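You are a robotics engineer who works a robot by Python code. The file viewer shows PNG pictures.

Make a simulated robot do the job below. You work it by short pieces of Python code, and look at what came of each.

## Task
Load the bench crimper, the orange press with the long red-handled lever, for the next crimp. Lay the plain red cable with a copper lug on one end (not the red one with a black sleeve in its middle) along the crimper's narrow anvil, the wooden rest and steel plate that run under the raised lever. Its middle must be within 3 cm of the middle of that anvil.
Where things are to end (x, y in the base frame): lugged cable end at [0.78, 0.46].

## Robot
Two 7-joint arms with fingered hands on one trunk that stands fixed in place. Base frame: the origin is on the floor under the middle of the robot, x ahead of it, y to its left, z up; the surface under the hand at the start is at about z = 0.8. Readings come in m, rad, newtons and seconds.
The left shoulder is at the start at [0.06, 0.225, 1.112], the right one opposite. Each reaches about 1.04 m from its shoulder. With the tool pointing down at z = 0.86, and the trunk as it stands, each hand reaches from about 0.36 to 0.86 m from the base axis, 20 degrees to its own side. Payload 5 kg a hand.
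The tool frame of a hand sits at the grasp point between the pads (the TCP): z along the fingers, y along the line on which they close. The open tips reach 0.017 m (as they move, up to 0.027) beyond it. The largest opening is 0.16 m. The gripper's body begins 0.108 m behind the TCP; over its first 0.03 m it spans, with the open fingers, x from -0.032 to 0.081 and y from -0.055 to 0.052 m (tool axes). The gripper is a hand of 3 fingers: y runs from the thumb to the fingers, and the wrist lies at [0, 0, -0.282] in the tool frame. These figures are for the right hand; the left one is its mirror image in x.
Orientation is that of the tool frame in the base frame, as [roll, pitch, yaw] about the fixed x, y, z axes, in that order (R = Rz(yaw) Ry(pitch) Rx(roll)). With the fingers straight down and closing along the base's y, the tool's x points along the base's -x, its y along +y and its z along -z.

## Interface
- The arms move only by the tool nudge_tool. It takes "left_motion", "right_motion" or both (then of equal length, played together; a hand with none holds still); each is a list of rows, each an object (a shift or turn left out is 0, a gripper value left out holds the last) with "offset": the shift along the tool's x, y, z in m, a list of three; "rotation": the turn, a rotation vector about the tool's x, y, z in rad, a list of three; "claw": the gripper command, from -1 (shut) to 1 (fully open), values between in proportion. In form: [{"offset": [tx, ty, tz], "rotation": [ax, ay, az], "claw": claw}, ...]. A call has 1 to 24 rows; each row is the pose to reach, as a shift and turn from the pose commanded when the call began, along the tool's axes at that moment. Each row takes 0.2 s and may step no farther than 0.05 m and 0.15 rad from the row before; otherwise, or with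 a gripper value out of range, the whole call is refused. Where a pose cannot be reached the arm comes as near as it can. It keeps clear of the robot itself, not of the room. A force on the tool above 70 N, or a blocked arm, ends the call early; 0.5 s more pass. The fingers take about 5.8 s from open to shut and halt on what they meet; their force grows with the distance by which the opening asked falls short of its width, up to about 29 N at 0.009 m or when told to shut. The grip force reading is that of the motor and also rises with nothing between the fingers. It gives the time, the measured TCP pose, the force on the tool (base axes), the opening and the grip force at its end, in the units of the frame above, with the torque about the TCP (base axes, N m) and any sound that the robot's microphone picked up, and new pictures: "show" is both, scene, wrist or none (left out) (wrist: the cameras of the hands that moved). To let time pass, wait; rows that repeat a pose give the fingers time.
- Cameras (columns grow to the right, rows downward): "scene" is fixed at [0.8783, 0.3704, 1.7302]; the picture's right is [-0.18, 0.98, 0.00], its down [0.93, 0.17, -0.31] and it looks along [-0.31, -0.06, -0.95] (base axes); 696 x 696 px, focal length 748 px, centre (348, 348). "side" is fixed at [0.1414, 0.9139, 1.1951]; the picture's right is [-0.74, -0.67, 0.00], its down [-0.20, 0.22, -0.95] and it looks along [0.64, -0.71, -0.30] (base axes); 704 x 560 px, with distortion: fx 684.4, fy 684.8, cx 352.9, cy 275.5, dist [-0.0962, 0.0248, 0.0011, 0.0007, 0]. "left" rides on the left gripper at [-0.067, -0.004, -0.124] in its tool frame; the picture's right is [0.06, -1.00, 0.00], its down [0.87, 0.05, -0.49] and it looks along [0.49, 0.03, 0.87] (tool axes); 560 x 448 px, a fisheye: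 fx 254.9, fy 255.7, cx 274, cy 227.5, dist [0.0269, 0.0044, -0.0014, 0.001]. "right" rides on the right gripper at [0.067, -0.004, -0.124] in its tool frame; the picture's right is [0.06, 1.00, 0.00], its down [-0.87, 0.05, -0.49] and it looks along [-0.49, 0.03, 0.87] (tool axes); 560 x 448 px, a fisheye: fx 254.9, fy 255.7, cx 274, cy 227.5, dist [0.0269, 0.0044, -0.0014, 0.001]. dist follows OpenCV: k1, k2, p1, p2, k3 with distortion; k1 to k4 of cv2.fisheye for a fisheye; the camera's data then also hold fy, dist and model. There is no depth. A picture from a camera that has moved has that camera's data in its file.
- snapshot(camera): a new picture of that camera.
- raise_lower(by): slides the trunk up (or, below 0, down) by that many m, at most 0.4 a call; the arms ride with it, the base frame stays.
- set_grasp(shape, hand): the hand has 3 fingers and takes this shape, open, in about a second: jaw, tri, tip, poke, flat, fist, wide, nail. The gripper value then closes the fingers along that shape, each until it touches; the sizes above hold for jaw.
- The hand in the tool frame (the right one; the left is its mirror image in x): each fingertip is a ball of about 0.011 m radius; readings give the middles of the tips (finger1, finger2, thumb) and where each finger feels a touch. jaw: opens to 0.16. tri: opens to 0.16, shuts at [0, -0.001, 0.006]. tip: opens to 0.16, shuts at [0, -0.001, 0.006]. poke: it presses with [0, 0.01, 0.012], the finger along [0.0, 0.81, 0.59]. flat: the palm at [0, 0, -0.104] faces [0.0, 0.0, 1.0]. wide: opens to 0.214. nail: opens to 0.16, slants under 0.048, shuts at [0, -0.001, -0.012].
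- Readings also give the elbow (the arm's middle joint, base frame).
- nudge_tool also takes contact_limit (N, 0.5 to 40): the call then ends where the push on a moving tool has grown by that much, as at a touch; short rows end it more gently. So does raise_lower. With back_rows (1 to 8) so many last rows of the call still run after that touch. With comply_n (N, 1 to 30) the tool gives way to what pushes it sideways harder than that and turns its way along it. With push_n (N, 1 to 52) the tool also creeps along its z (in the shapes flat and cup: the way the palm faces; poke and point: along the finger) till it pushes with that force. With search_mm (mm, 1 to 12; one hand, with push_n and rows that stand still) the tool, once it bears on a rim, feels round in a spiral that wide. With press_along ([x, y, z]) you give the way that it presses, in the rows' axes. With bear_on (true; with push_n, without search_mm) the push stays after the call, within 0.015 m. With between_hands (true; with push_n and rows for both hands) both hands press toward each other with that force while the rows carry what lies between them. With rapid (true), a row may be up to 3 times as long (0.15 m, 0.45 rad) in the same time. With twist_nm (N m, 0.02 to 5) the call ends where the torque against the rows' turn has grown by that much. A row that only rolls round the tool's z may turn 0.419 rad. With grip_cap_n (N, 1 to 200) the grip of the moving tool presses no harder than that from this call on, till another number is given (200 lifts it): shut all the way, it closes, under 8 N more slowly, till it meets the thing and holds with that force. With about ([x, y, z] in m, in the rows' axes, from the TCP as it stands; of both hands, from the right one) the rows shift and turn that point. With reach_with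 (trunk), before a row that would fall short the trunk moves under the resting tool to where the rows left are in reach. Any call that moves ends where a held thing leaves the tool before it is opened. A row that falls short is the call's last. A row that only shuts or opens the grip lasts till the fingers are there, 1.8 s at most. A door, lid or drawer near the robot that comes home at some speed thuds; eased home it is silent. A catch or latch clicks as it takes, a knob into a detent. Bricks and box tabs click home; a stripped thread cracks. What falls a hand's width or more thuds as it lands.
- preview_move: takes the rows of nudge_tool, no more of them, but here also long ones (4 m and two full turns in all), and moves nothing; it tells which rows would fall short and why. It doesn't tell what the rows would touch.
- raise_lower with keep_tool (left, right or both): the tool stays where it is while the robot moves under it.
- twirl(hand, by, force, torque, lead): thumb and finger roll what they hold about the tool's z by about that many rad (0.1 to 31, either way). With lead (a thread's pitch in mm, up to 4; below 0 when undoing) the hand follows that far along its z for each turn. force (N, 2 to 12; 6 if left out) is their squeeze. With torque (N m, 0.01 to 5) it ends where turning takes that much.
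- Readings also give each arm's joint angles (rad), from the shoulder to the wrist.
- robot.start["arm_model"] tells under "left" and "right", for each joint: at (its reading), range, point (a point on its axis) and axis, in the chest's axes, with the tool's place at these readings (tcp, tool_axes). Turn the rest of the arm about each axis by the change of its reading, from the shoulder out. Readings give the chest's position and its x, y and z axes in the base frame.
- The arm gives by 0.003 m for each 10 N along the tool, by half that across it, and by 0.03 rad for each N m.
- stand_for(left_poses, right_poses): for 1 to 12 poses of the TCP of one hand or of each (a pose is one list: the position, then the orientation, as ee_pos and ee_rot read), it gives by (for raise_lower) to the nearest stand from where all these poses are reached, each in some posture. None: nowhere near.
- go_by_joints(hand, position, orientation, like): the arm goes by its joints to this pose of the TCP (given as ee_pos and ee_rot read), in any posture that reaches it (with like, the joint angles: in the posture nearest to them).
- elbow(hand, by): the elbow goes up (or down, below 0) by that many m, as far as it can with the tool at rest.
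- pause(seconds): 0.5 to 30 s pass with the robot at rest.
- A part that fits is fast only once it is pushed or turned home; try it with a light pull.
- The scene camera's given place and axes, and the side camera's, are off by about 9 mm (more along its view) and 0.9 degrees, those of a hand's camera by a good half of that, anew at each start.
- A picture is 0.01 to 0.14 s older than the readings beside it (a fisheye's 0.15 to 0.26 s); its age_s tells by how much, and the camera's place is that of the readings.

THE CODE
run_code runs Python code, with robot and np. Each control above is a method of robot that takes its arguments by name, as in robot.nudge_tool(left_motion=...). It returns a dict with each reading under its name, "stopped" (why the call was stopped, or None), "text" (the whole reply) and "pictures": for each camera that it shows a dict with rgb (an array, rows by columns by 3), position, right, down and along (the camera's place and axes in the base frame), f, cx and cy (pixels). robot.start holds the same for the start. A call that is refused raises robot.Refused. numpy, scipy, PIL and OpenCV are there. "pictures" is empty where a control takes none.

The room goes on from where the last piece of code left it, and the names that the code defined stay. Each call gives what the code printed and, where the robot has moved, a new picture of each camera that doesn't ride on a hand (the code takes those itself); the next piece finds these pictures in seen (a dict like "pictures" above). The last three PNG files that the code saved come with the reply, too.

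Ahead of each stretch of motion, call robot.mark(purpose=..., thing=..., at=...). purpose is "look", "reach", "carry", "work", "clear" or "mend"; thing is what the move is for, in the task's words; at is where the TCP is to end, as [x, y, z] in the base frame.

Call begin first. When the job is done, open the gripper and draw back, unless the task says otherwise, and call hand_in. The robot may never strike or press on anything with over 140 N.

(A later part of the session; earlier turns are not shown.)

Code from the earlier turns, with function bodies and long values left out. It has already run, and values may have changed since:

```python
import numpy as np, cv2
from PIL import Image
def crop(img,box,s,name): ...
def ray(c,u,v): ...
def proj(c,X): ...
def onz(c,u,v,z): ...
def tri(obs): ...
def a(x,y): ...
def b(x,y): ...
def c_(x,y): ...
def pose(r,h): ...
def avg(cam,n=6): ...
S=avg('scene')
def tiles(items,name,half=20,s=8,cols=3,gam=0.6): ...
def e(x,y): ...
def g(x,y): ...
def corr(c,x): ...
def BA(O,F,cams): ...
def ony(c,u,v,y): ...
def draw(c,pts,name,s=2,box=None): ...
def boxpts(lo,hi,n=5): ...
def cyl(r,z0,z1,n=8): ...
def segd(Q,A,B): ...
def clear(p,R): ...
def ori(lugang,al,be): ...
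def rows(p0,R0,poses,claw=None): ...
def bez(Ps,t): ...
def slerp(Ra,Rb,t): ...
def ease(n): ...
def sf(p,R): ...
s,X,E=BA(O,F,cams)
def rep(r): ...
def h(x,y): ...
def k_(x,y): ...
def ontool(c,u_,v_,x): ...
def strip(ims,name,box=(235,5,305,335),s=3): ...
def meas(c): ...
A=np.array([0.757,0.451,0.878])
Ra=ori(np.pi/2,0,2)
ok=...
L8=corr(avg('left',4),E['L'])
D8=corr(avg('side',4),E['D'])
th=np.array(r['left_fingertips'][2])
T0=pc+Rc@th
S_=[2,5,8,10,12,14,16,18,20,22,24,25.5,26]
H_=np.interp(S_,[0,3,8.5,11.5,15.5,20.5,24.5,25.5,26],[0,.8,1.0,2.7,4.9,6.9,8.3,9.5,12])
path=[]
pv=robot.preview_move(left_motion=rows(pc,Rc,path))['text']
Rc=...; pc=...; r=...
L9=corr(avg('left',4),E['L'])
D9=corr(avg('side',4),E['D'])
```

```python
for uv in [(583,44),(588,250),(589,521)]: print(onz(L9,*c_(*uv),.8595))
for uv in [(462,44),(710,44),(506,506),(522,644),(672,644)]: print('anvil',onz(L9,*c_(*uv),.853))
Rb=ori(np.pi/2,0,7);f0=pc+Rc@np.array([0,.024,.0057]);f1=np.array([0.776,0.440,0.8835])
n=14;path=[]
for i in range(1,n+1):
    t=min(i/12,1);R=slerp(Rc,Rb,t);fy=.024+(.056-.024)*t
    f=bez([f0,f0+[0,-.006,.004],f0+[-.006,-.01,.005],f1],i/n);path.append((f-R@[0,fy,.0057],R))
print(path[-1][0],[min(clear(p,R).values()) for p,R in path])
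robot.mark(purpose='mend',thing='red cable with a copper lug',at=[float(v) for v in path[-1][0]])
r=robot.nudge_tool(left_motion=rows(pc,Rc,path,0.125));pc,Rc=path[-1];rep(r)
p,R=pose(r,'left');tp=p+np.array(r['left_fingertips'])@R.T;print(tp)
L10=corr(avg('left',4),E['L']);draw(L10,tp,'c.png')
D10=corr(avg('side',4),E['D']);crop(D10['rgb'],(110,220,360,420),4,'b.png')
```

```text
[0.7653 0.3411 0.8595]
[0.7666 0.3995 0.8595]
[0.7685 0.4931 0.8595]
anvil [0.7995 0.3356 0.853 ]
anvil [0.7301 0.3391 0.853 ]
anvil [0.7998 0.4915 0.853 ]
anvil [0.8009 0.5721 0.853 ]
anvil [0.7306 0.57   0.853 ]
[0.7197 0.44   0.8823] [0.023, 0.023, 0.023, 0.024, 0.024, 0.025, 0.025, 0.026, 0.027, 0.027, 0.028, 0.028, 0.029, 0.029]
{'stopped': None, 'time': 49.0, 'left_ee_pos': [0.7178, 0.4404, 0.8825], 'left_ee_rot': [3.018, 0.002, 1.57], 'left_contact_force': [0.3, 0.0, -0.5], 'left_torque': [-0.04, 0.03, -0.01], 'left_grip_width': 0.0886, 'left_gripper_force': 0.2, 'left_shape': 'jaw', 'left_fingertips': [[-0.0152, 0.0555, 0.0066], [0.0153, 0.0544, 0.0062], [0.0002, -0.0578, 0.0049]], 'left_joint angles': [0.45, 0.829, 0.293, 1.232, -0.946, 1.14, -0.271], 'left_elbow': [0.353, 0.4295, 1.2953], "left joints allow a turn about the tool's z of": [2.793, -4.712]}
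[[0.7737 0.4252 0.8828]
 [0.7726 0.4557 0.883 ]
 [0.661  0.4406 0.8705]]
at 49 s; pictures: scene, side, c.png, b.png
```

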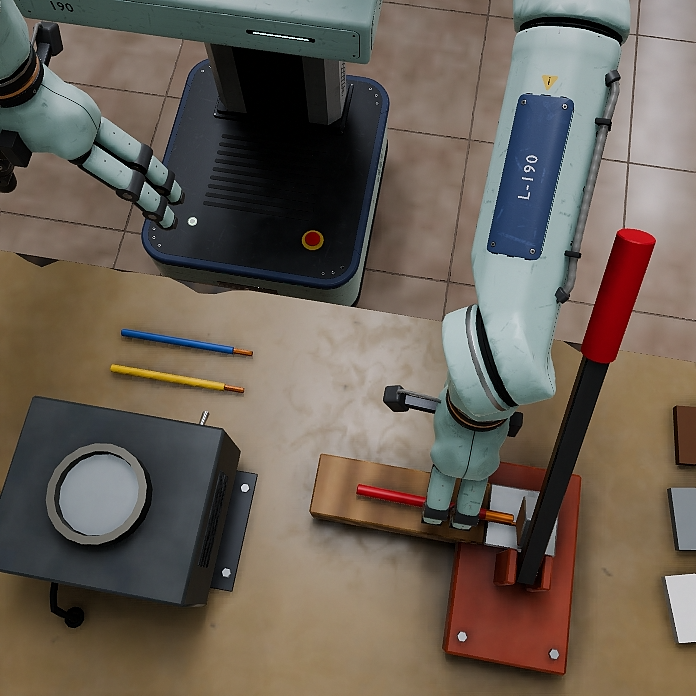

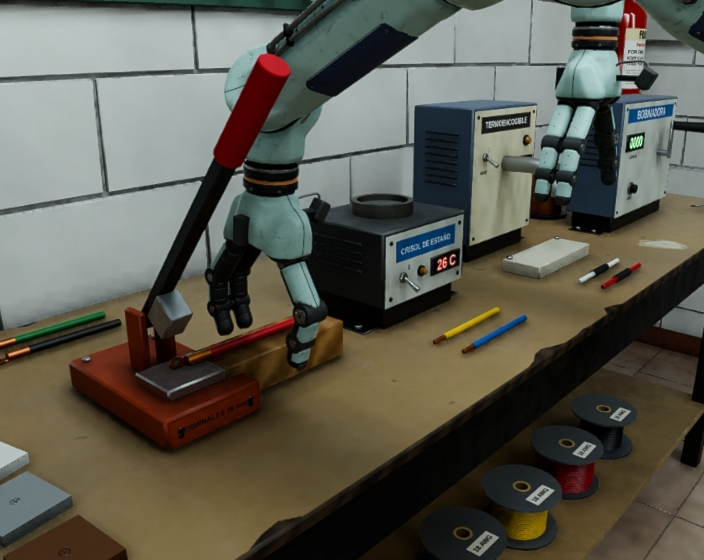

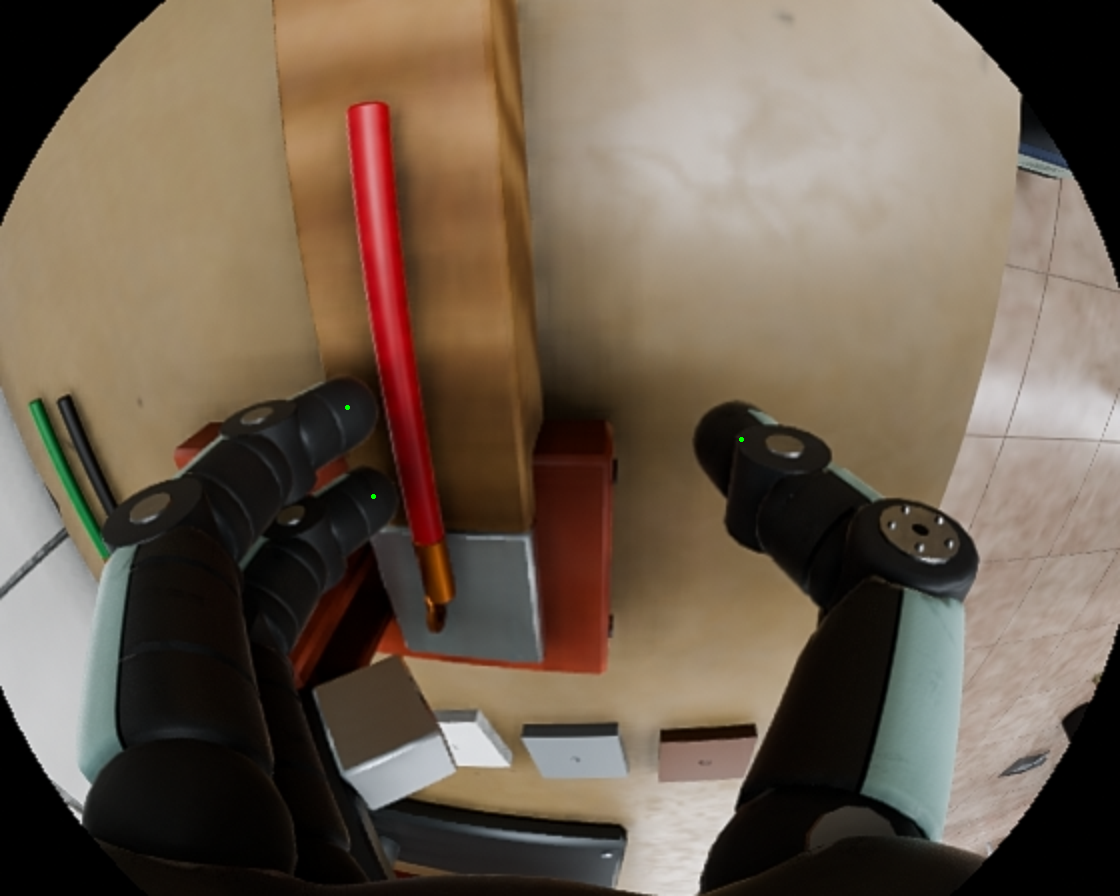

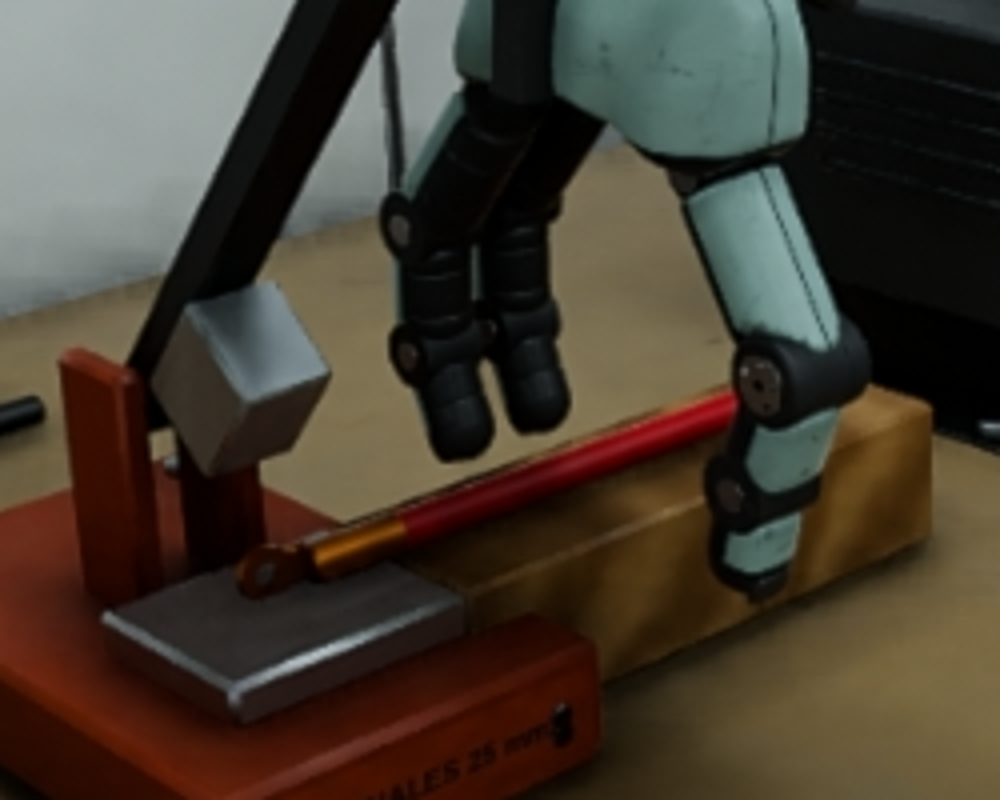

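```python
for uv in [(368,108),(399,380),(430,541)]: print(onz(L10,*c_(*uv),.8595))
print(tri([(L10,*c_(368,108)),(L9,*c_(583,44))]),tri([(L10,*c_(430,541)),(L9,*c_(589,521))]))
robot.mark(purpose='mend',thing='red cable with a copper lug',at=[0.721,0.44,0.876])
path=[(pc+np.array(d_)/1e3,Rc) for d_ in [(1.5,0,-1.5),(2,0,-3),(2,0,-4),(2,0,-5),(2,0,-6),(2,0,-7),(2,0,-8),(2,0,-9)]]
r=robot.nudge_tool(left_motion=rows(pc,Rc,path),contact_limit=2);rep(r)
p,R=pose(r,'left');tp=p+np.array(r['left_fingertips'])@R.T;print(tp)
for t in r.get('left_touch') or []:
    if t is not None: print('touch',p+R@t)
L11=corr(avg('left',4),E['L']);draw(L11,tp,'c.png')
D11=corr(avg('side',4),E['D']);crop(D11['rgb'],(110,220,360,420),4,'b.png')
```

```text
[0.765  0.3421 0.8595]
[0.7669 0.4264 0.8595]
[0.7679 0.4921 0.8595]
(array([0.7652, 0.3415, 0.8593]), [0.0005, 0.0005]) (array([0.7686, 0.4937, 0.8582]), [0.0003, 0.0003])
{'stopped': "stopped in row 8 (left hand): the force on the tool changed by as much as was asked; the commanded pose now lies on the row's line, as far along as the tool got", 'time': 51.5, 'left_ee_pos': [0.7203, 0.4388, 0.8747], 'left_ee_rot': [3.018, 0.002, 1.57], 'left_contact_force': [-0.2, -0.4, 2.2], 'left_torque': [0.02, -0.07, 0.02], 'left_grip_width': 0.0888, 'left_gripper_force': 0.1, 'left_shape': 'jaw', 'left_fingertips': [[-0.0154, 0.0558, 0.0062], [0.0155, 0.0561, 0.0054], [0.0002, -0.0578, 0.0049]], 'left_touch': [[-0.015, 0.0512, 0.0151], [0.0155, 0.0519, 0.014], None], 'left_joint angles': [0.449, 0.843, 0.29, 1.225, -0.946, 1.129, -0.265], 'left_elbow': [0.3607, 0.4296, 1.2933], "left joints allow a turn about the tool's z of": [2.793, -4.538]}
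[[0.7764 0.4234 0.8755]
 [0.7767 0.4543 0.8762]
 [0.6635 0.439  0.8627]]
touch [0.773  0.4237 0.8661]
touch [0.7735 0.4542 0.8672]
at 52 s; pictures: scene, side, c.png, b.png
```

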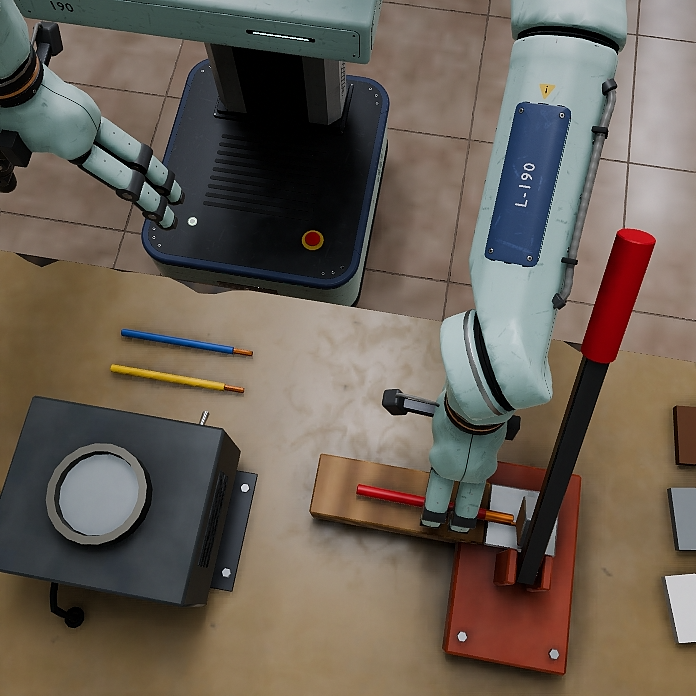

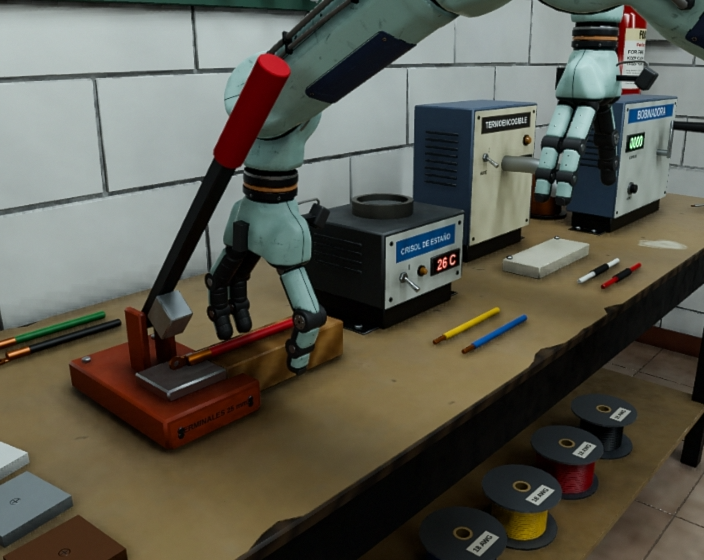

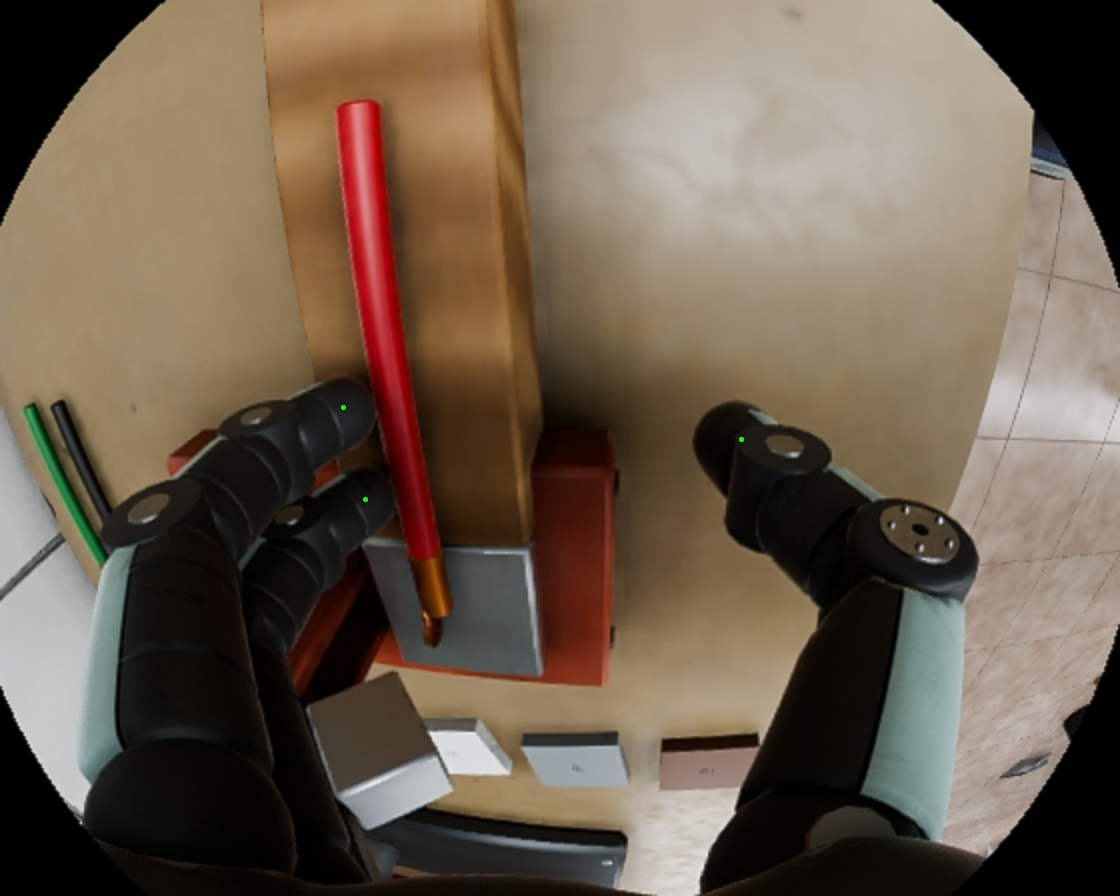

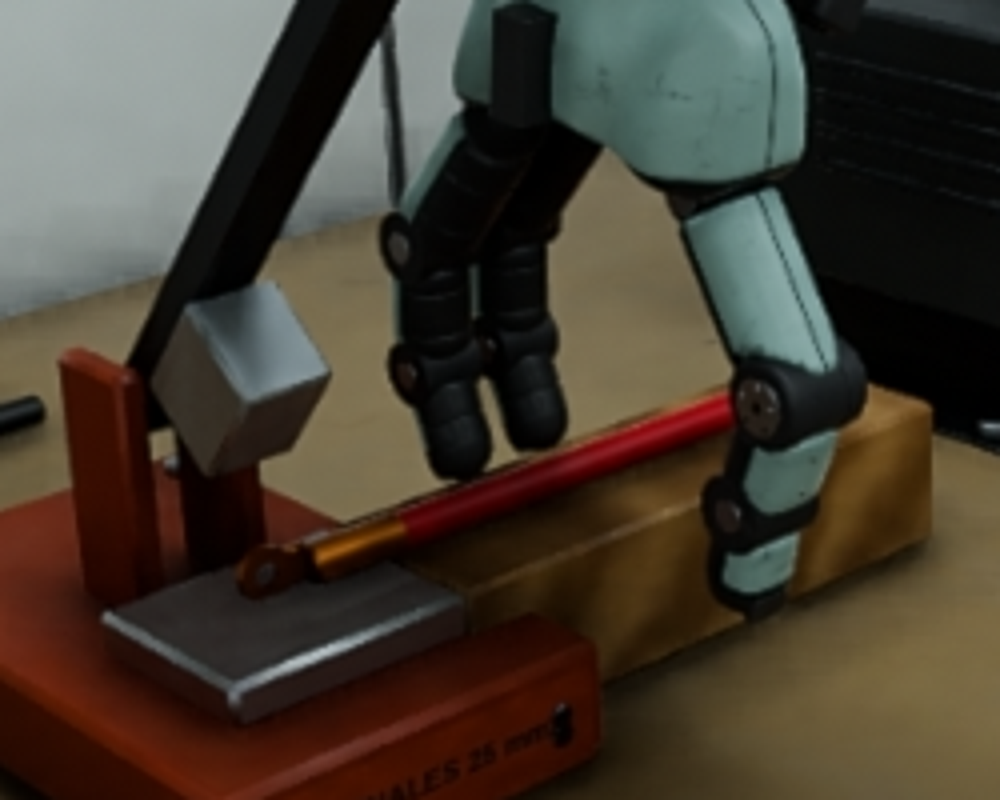

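```python
pc=path[-1][0]+np.array([0,0,.0007])
S_=np.arange(1,15)*1.0
H_=0.85*np.interp(S_,[0,4.2,6.5,9.8,13,16.4],[0,-.65,-1.5,-3,-4.7,-7])
path=[(pc+np.array([s_,0,h_])/1e3,Rc) for s_,h_ in zip(S_,H_)]
robot.mark(purpose='mend',thing='red cable with a copper lug',at=[float(v) for v in path[-1][0]])
r=robot.nudge_tool(left_motion=rows(pc,Rc,path),push_n=2.2,press_along=(Rc.T@[0,0,-1.]).tolist());rep(r)
p,R=pose(r,'left');tp=p+np.array(r['left_fingertips'])@R.T;print(tp)
for t in r.get('left_touch') or []:
    if t is not None: print('touch',p+R@t)
L12=corr(avg('left',4),E['L']);draw(L12,tp,'c.png')
D12=corr(avg('side',4),E['D']);crop(D12['rgb'],(110,220,360,420),4,'b.png')
```

```text
{'stopped': None, 'time': 54.9, 'left_ee_pos': [0.7344, 0.4388, 0.8656], 'left_ee_rot': [3.013, 0.003, 1.573], 'left_contact_force': [-1.2, -0.2, 4.4], 'left_torque': [0.04, -0.25, 0.0], 'left_grip_width': 0.0894, 'left_gripper_force': 0.1, 'left_shape': 'jaw', 'left_fingertips': [[-0.0148, 0.0552, 0.0063], [0.0155, 0.0561, 0.0054], [0.0002, -0.0578, 0.0049]], 'left_touch': [None, [0.0166, 0.0583, 0.019], None], 'left_joint angles': [0.436, 0.892, 0.283, 1.159, -0.946, 1.14, -0.281], 'left_elbow': [0.3689, 0.424, 1.2751], "left joints allow a turn about the tool's z of": [2.793, -4.538]}
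[[0.79   0.4241 0.8665]
 [0.7907 0.4544 0.8674]
 [0.6777 0.4388 0.8533]]
touch [0.7946 0.4555 0.8542]
at 55 s; pictures: scene, side, c.png, b.png
```

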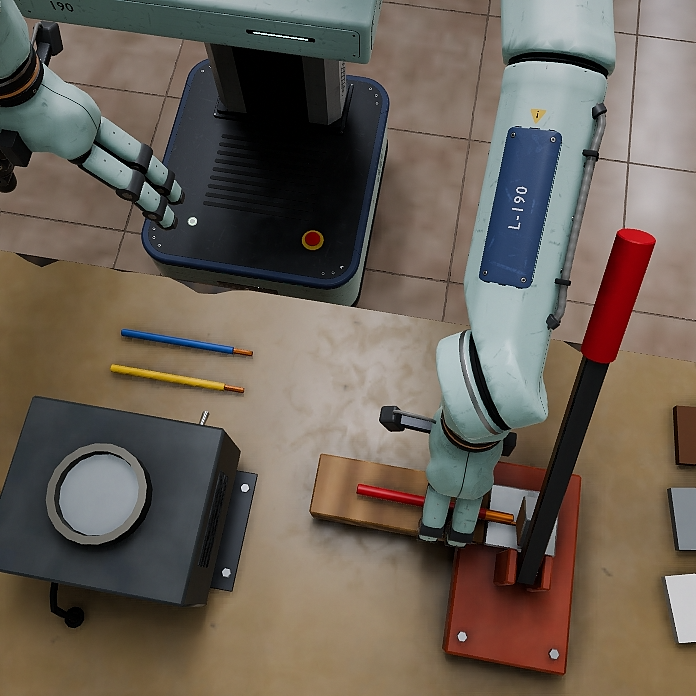

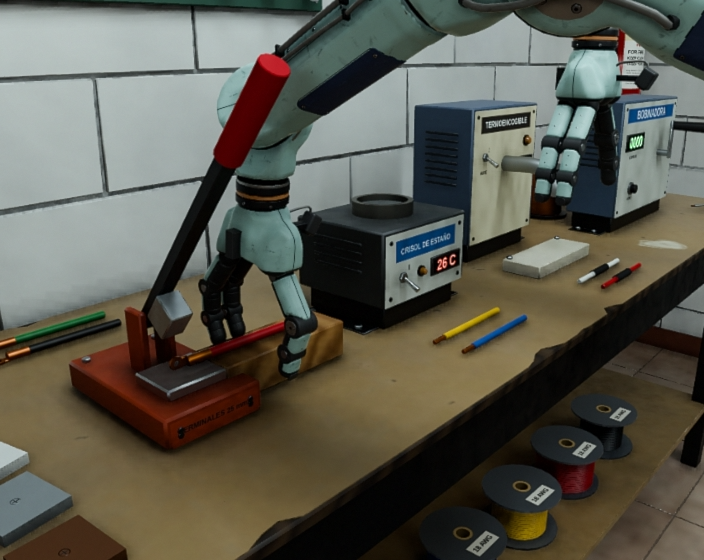

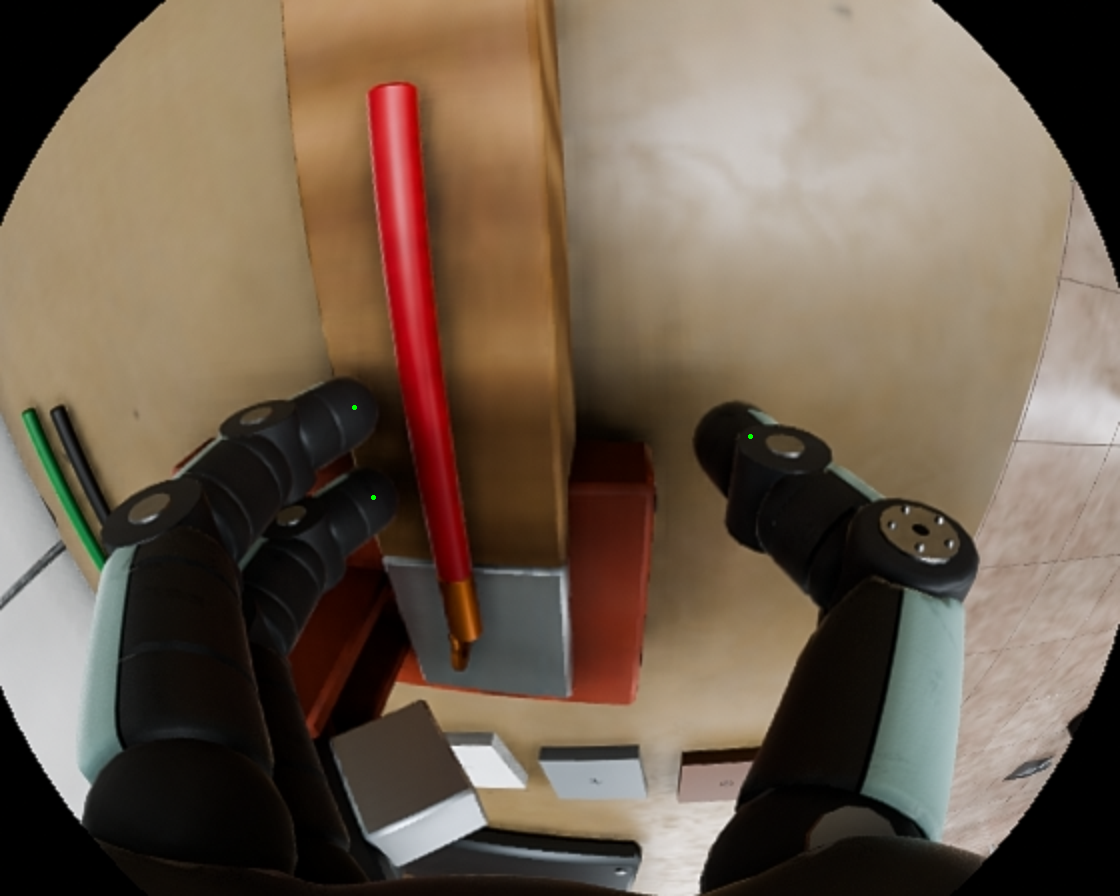

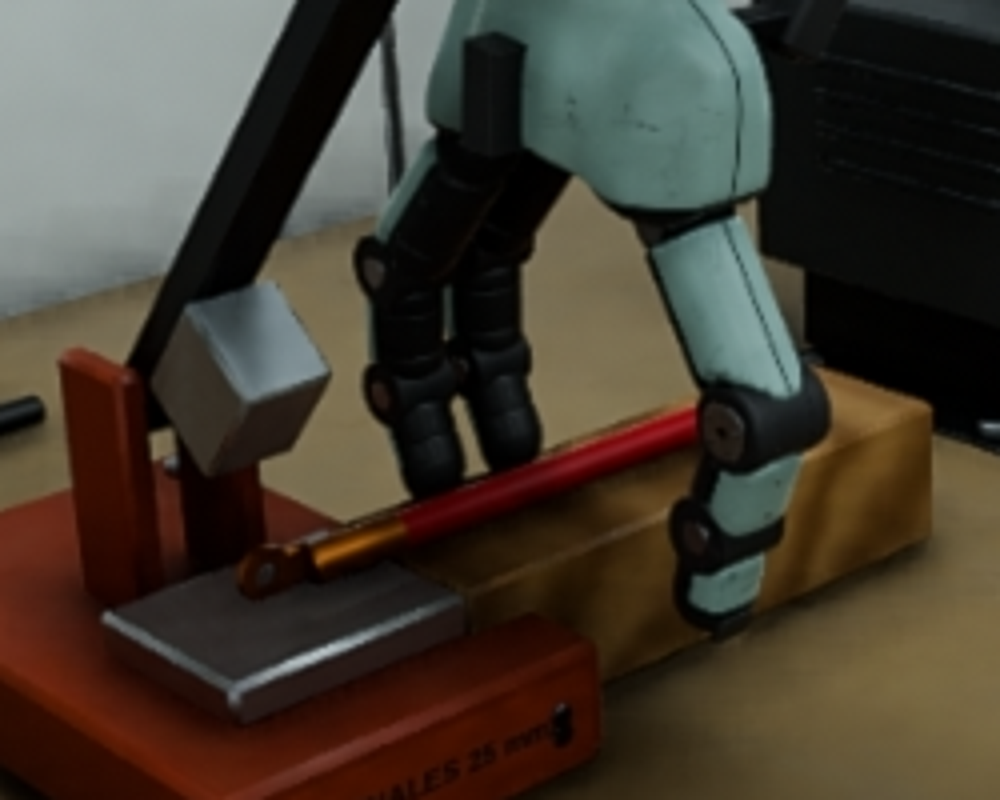

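```python
for uv in [(393,90),(457,579)]: print(onz(L12,*c_(*uv),.8595))
pc=np.array([path[-1][0][0],path[-1][0][1],0.8645])
Q=np.array([0.7182,pc[1],0.8795])
robot.mark(purpose='mend',thing='red cable with a copper lug',at=[0.718,0.44,0.875])
path=[(bez([pc,pc+[0,0,.014],Q+[.004,0,.004],Q],t),Rc) for t in ease(6)]
r=robot.nudge_tool(left_motion=rows(pc,Rc,path));pc=Q
path=[(pc+[0,0,-z/1e3],Rc) for z in range(1,8)]
r=robot.nudge_tool(left_motion=rows(pc,Rc,path),contact_limit=4);rep(r)
def look():
    global Lx,Dx
    p,R=pose(r,'left');tp=p+np.array(r['left_fingertips'])@R.T;print(tp)
    for t in r.get('left_touch') or []:
        if t is not None: print('touch',p+R@t)
    Lx=corr(avg('left',4),E['L']);draw(Lx,tp,'c.png',4,(110,150,330,370))
    Dx=corr(avg('side',4),E['D']);crop(Dx['rgb'],(130,280,330,410),5,'b.png')
look()
```

```text
[0.7685 0.3418 0.8595]
[0.7717 0.4939 0.8595]
{'stopped': "stopped in row 7 (left hand): the force on the tool changed by as much as was asked; the commanded pose now lies on the row's line, as far along as the tool got", 'time': 58.5, 'left_ee_pos': [0.7182, 0.4374, 0.8757], 'left_ee_rot': [3.008, 0.003, 1.57], 'left_contact_force': [0.3, -0.7, 2.8], 'left_torque': [0.01, -0.17, 0.03], 'left_grip_width': 0.09, 'left_gripper_force': 0.0, 'left_shape': 'jaw', 'left_fingertips': [[-0.0149, 0.0556, 0.0066], [0.0146, 0.0561, 0.0061], [0.0002, -0.0578, 0.0049]], 'left_touch': [[-0.0152, 0.0525, 0.016], [0.0154, 0.0536, 0.0155], None], 'left_joint angles': [0.449, 0.831, 0.283, 1.251, -0.934, 1.1, -0.251], 'left_elbow': [0.3557, 0.4326, 1.2944], "left joints allow a turn about the tool's z of": [2.793, -4.712]}
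[[0.7742 0.4225 0.8766]
 [0.7746 0.452  0.8771]
 [0.6616 0.4376 0.8631]]
touch [0.7724 0.4221 0.8669]
touch [0.7734 0.4527 0.8674]
at 59 s; pictures: scene, side, c.png, b.png
```

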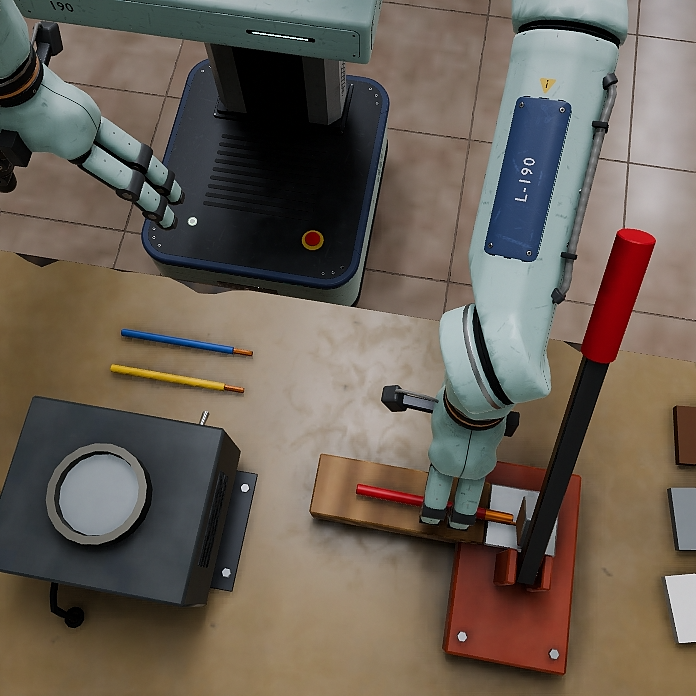

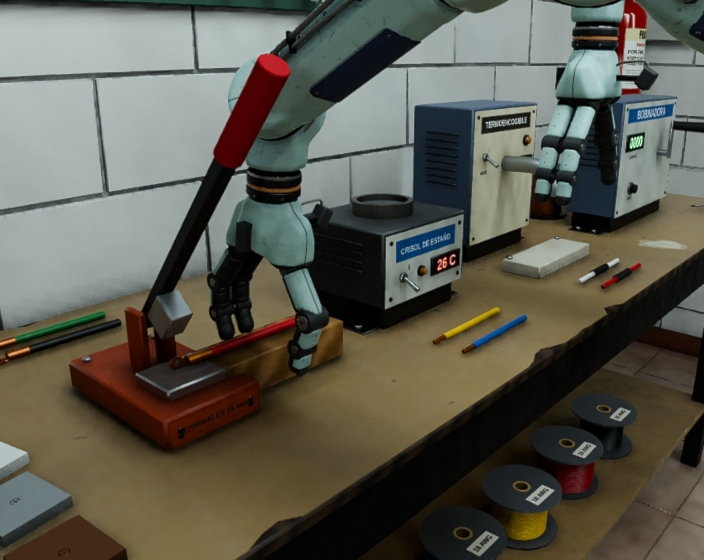

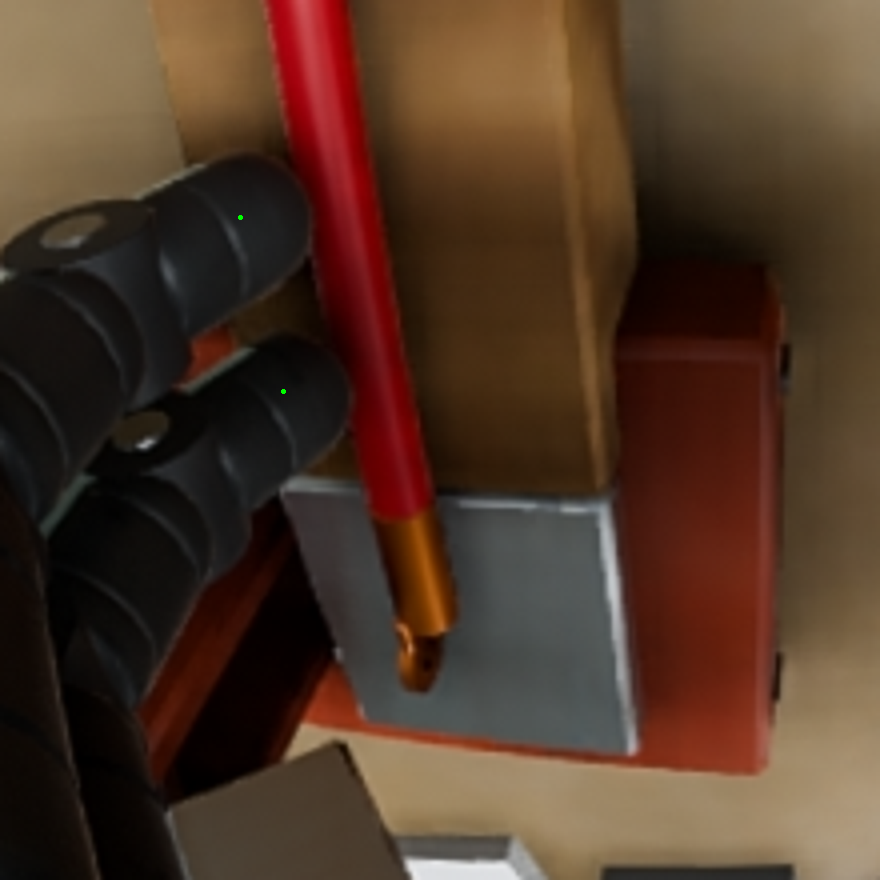

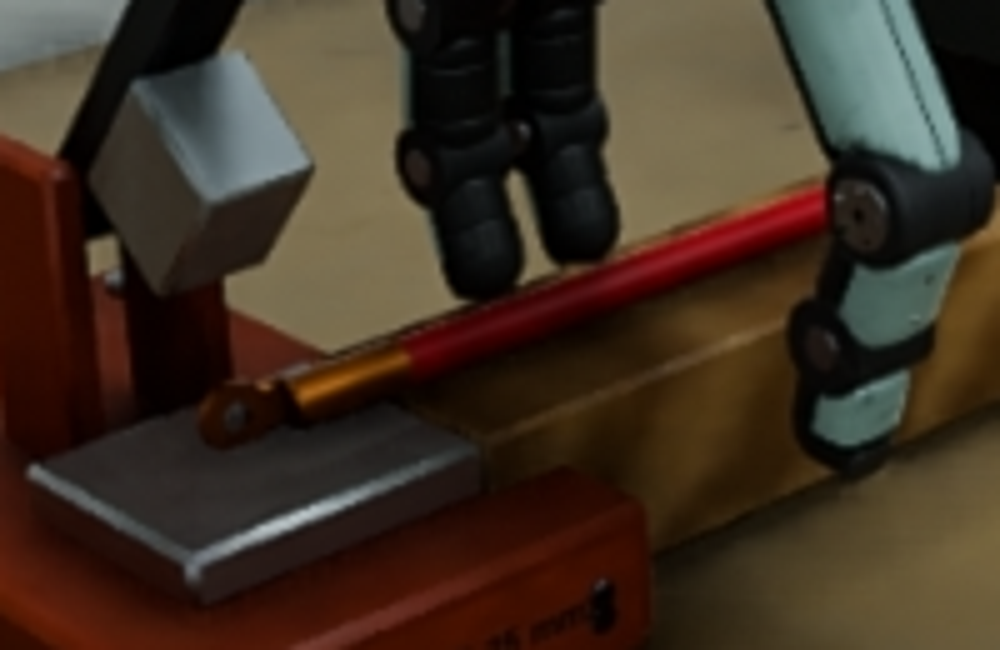

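```python
pc=path[-1][0]+np.array([0,0,.0006]);Q0=pc.copy()
def arc(s_): return Q0+np.array([s_,0,np.interp(s_,[0,.3,1,3.4,6.8,10.3,14,18,22],[0,-1,-1.6,-2,-2.7,-3.6,-4.4,-4.6,-3.5])])/1e3
path=[(arc(s_),Rc) for s_ in (.3,1,2.5,4,5.5,7)]
robot.mark(purpose='mend',thing='red cable with a copper lug',at=[float(v) for v in arc(22)])
r=robot.nudge_tool(left_motion=rows(pc,Rc,path));pc=path[-1][0];rep(r);look()
```

```text
{'stopped': None, 'time': 60.2, 'left_ee_pos': [0.7234, 0.4386, 0.8724], 'left_ee_rot': [3.017, 0.002, 1.57], 'left_contact_force': [0.6, -0.4, 0.6], 'left_torque': [-0.01, -0.02, -0.01], 'left_grip_width': 0.0897, 'left_gripper_force': 0.1, 'left_shape': 'jaw', 'left_fingertips': [[-0.015, 0.0556, 0.0063], [0.0147, 0.055, 0.0055], [0.0002, -0.0578, 0.0049]], 'left_joint angles': [0.442, 0.855, 0.279, 1.211, -0.935, 1.126, -0.272], 'left_elbow': [0.3631, 0.4284, 1.2884], "left joints allow a turn about the tool's z of": [2.793, -4.538]}
[[0.7793 0.4236 0.8731]
 [0.7787 0.4533 0.8737]
 [0.6667 0.4388 0.8604]]
at 60 s; pictures: scene, side, c.png, b.png
```

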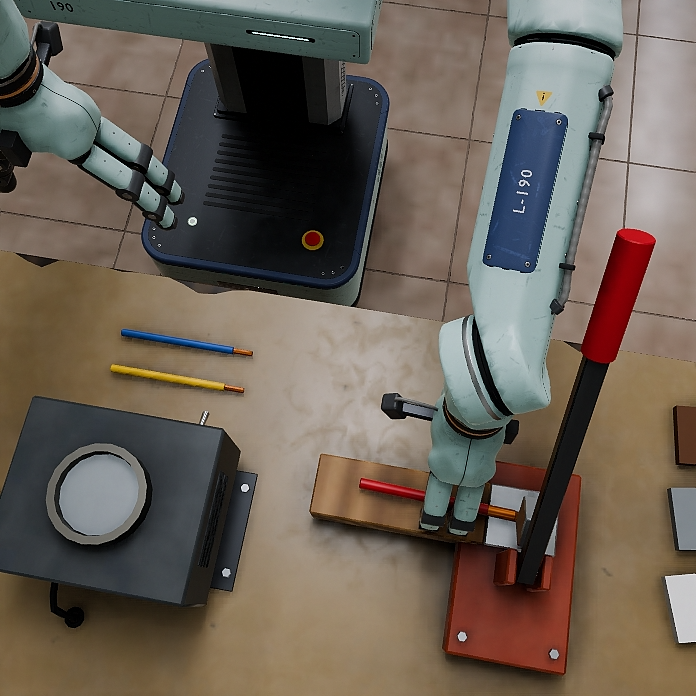

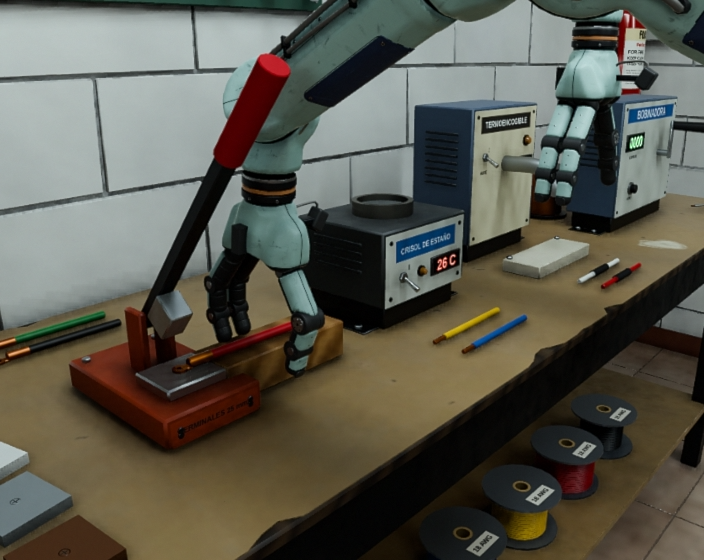

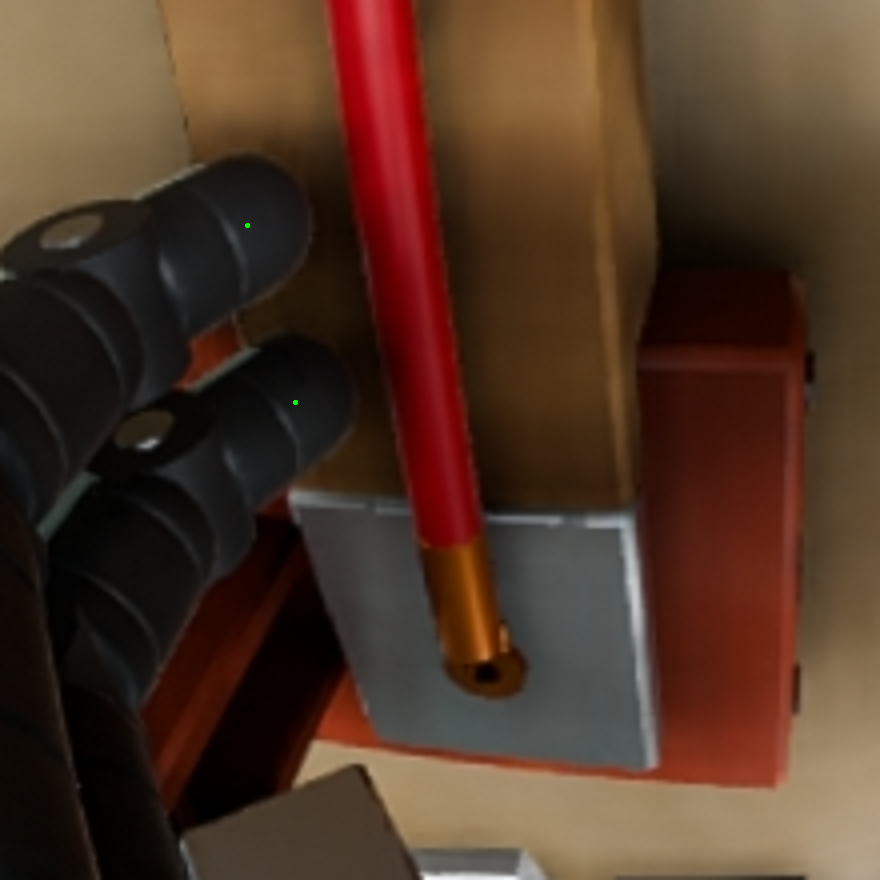

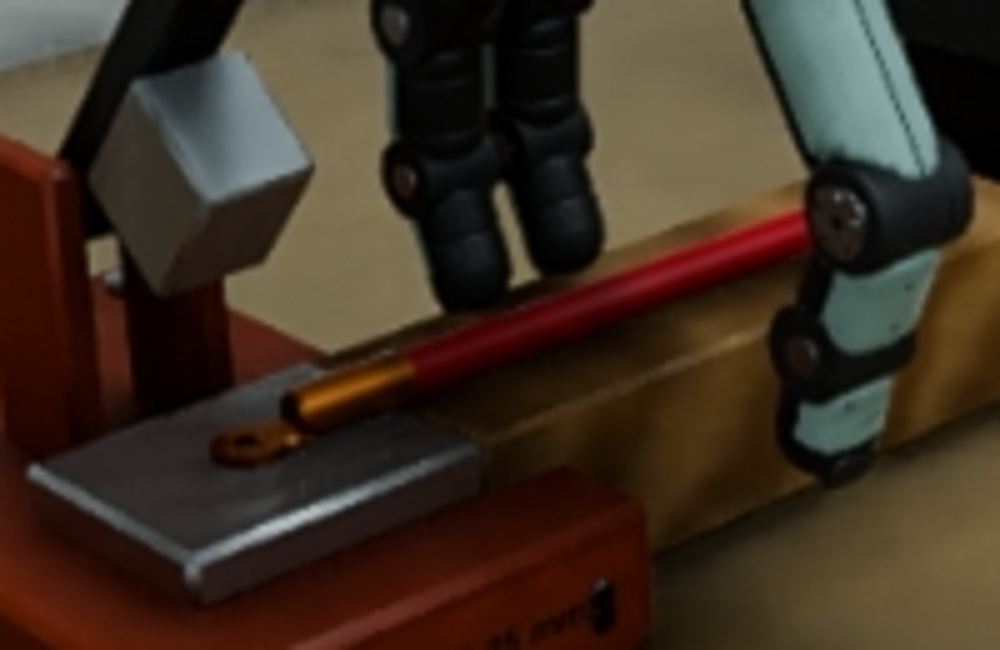

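```python
Sx=corr(avg('scene',4),E['S'])
def m_(x,y):return (130+(x+.5)/5-.5,280+(y+.5)/5-.5)
def l_(x,y):return (110+(x+.5)/4-.5,150+(y+.5)/4-.5)
tl=onz(Sx,360,484,.8595);jt=tri([(Sx,488.5,509.5),(Dx,*m_(412,372)),(Lx,*l_(452,536))]);rg=tri([(Dx,*m_(243,445)),(Lx,*l_(487,671))])
print(tl,jt,rg)
u=jt[0]-tl;u/=np.linalg.norm(u);mid=tl+.0995*u;print(mid,np.degrees(np.arctan2(u[1],u[0])),np.linalg.norm(mid[:2]-[.765,.431]),np.linalg.norm(mid[:2]-[.78,.46]))
crop(Sx['rgb'],(300,440,580,570),4,'a.png')
```

```text
[0.7592 0.3424 0.8595] (array([0.7618, 0.4893, 0.8608]), [0.0011, 0.0023, 0.0014]) (array([0.7648, 0.5335, 0.8556]), [0.0004, 0.0004])
[0.7609 0.4419 0.8604] 88.99772790830008 0.01165267333016185 0.02627684995621098
at 60 s; pictures: a.png
```

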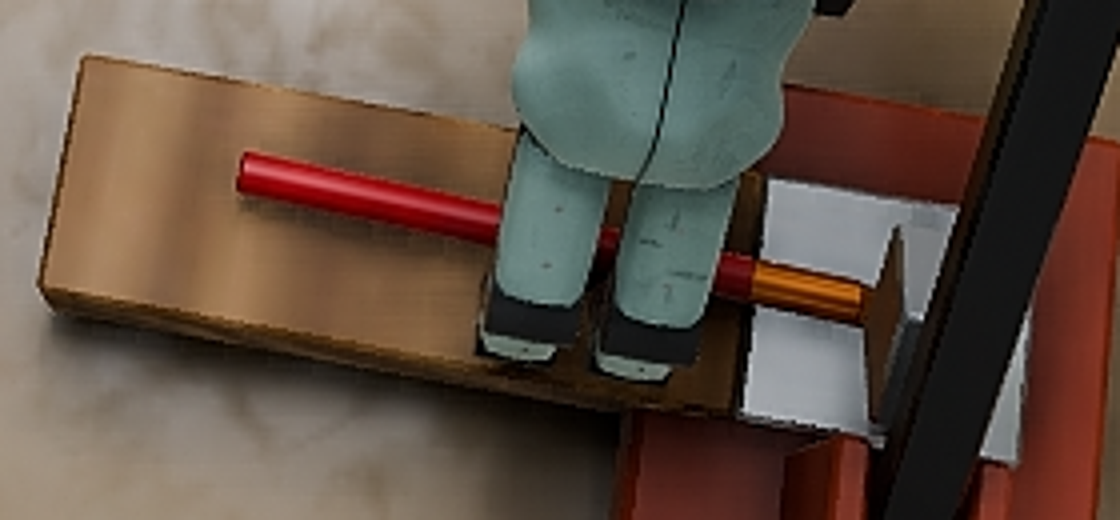

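```python
Z=np.array([0.57,0.385,1.0]);Rz=ori(np.pi/2,0,0)
path=[(bez([pc,pc+[.002,-.003,.08],(.67,.39,.99),Z],t),slerp(Rc,Rz,t)) for t in ease(16)]
cl=[0.125 if p[2]<0.895 else 1 for p,R in path]
cs=[min(clear(p,R).values()) for p,R in path];print(cs)
pv=robot.preview_move(left_motion=rows(pc,Rc,path))['text'];print(pv)
if pv.startswith('every') and min(cs)>.015:
    robot.mark(purpose='clear',thing='red cable with a copper lug',at=Z.tolist())
    r=robot.nudge_tool(left_motion=rows(pc,Rc,path,cl));pc,Rc=path[-1];rep(r)
Sf=avg('scene',4);Df=avg('side',4)
crop(Sf['rgb'],(300,440,580,570),4,'a.png');crop(Df['rgb'],(50,260,420,480),3,'b.png')
dif=np.abs(Sf['rgb'].astype(int)-S['rgb']).max(2);Image.fromarray(np.clip(dif*4,0,255).astype(np.uint8)).save('c.png')
```

```text
[0.029, 0.03, 0.032, 0.035, 0.039, 0.044, 0.049, 0.056, 0.062, 0.068, 0.073, 0.077, 0.081, 0.082, 0.084, 0.085]
every row is in reach
left fingertips at the last pose, as now bent (base frame): [[0.625, 0.369, 0.995], [0.624, 0.399, 0.995], [0.512, 0.384, 0.996]]
{'stopped': None, 'time': 63.9, 'left_ee_pos': [0.5694, 0.3832, 1.0015], 'left_ee_rot': [3.139, 0.0, 1.57], 'left_contact_force': [0.3, 0.2, -0.3], 'left_torque': [0.02, 0.01, -0.01], 'left_grip_width': 0.1594, 'left_gripper_force': 0.1, 'left_shape': 'jaw', 'left_fingertips': [[-0.0157, 0.0921, 0.0071], [0.0142, 0.0906, 0.0068], [0.0002, -0.0914, 0.0052]], 'left_joint angles': [0.405, 0.407, 0.304, 1.696, -0.887, 1.262, -0.211], 'left_elbow': [0.2419, 0.4091, 1.4201], "left joints allow a turn about the tool's z of": [2.967, -5.585]}
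at 64 s; pictures: scene, side, a.png, b.png, c.png
```

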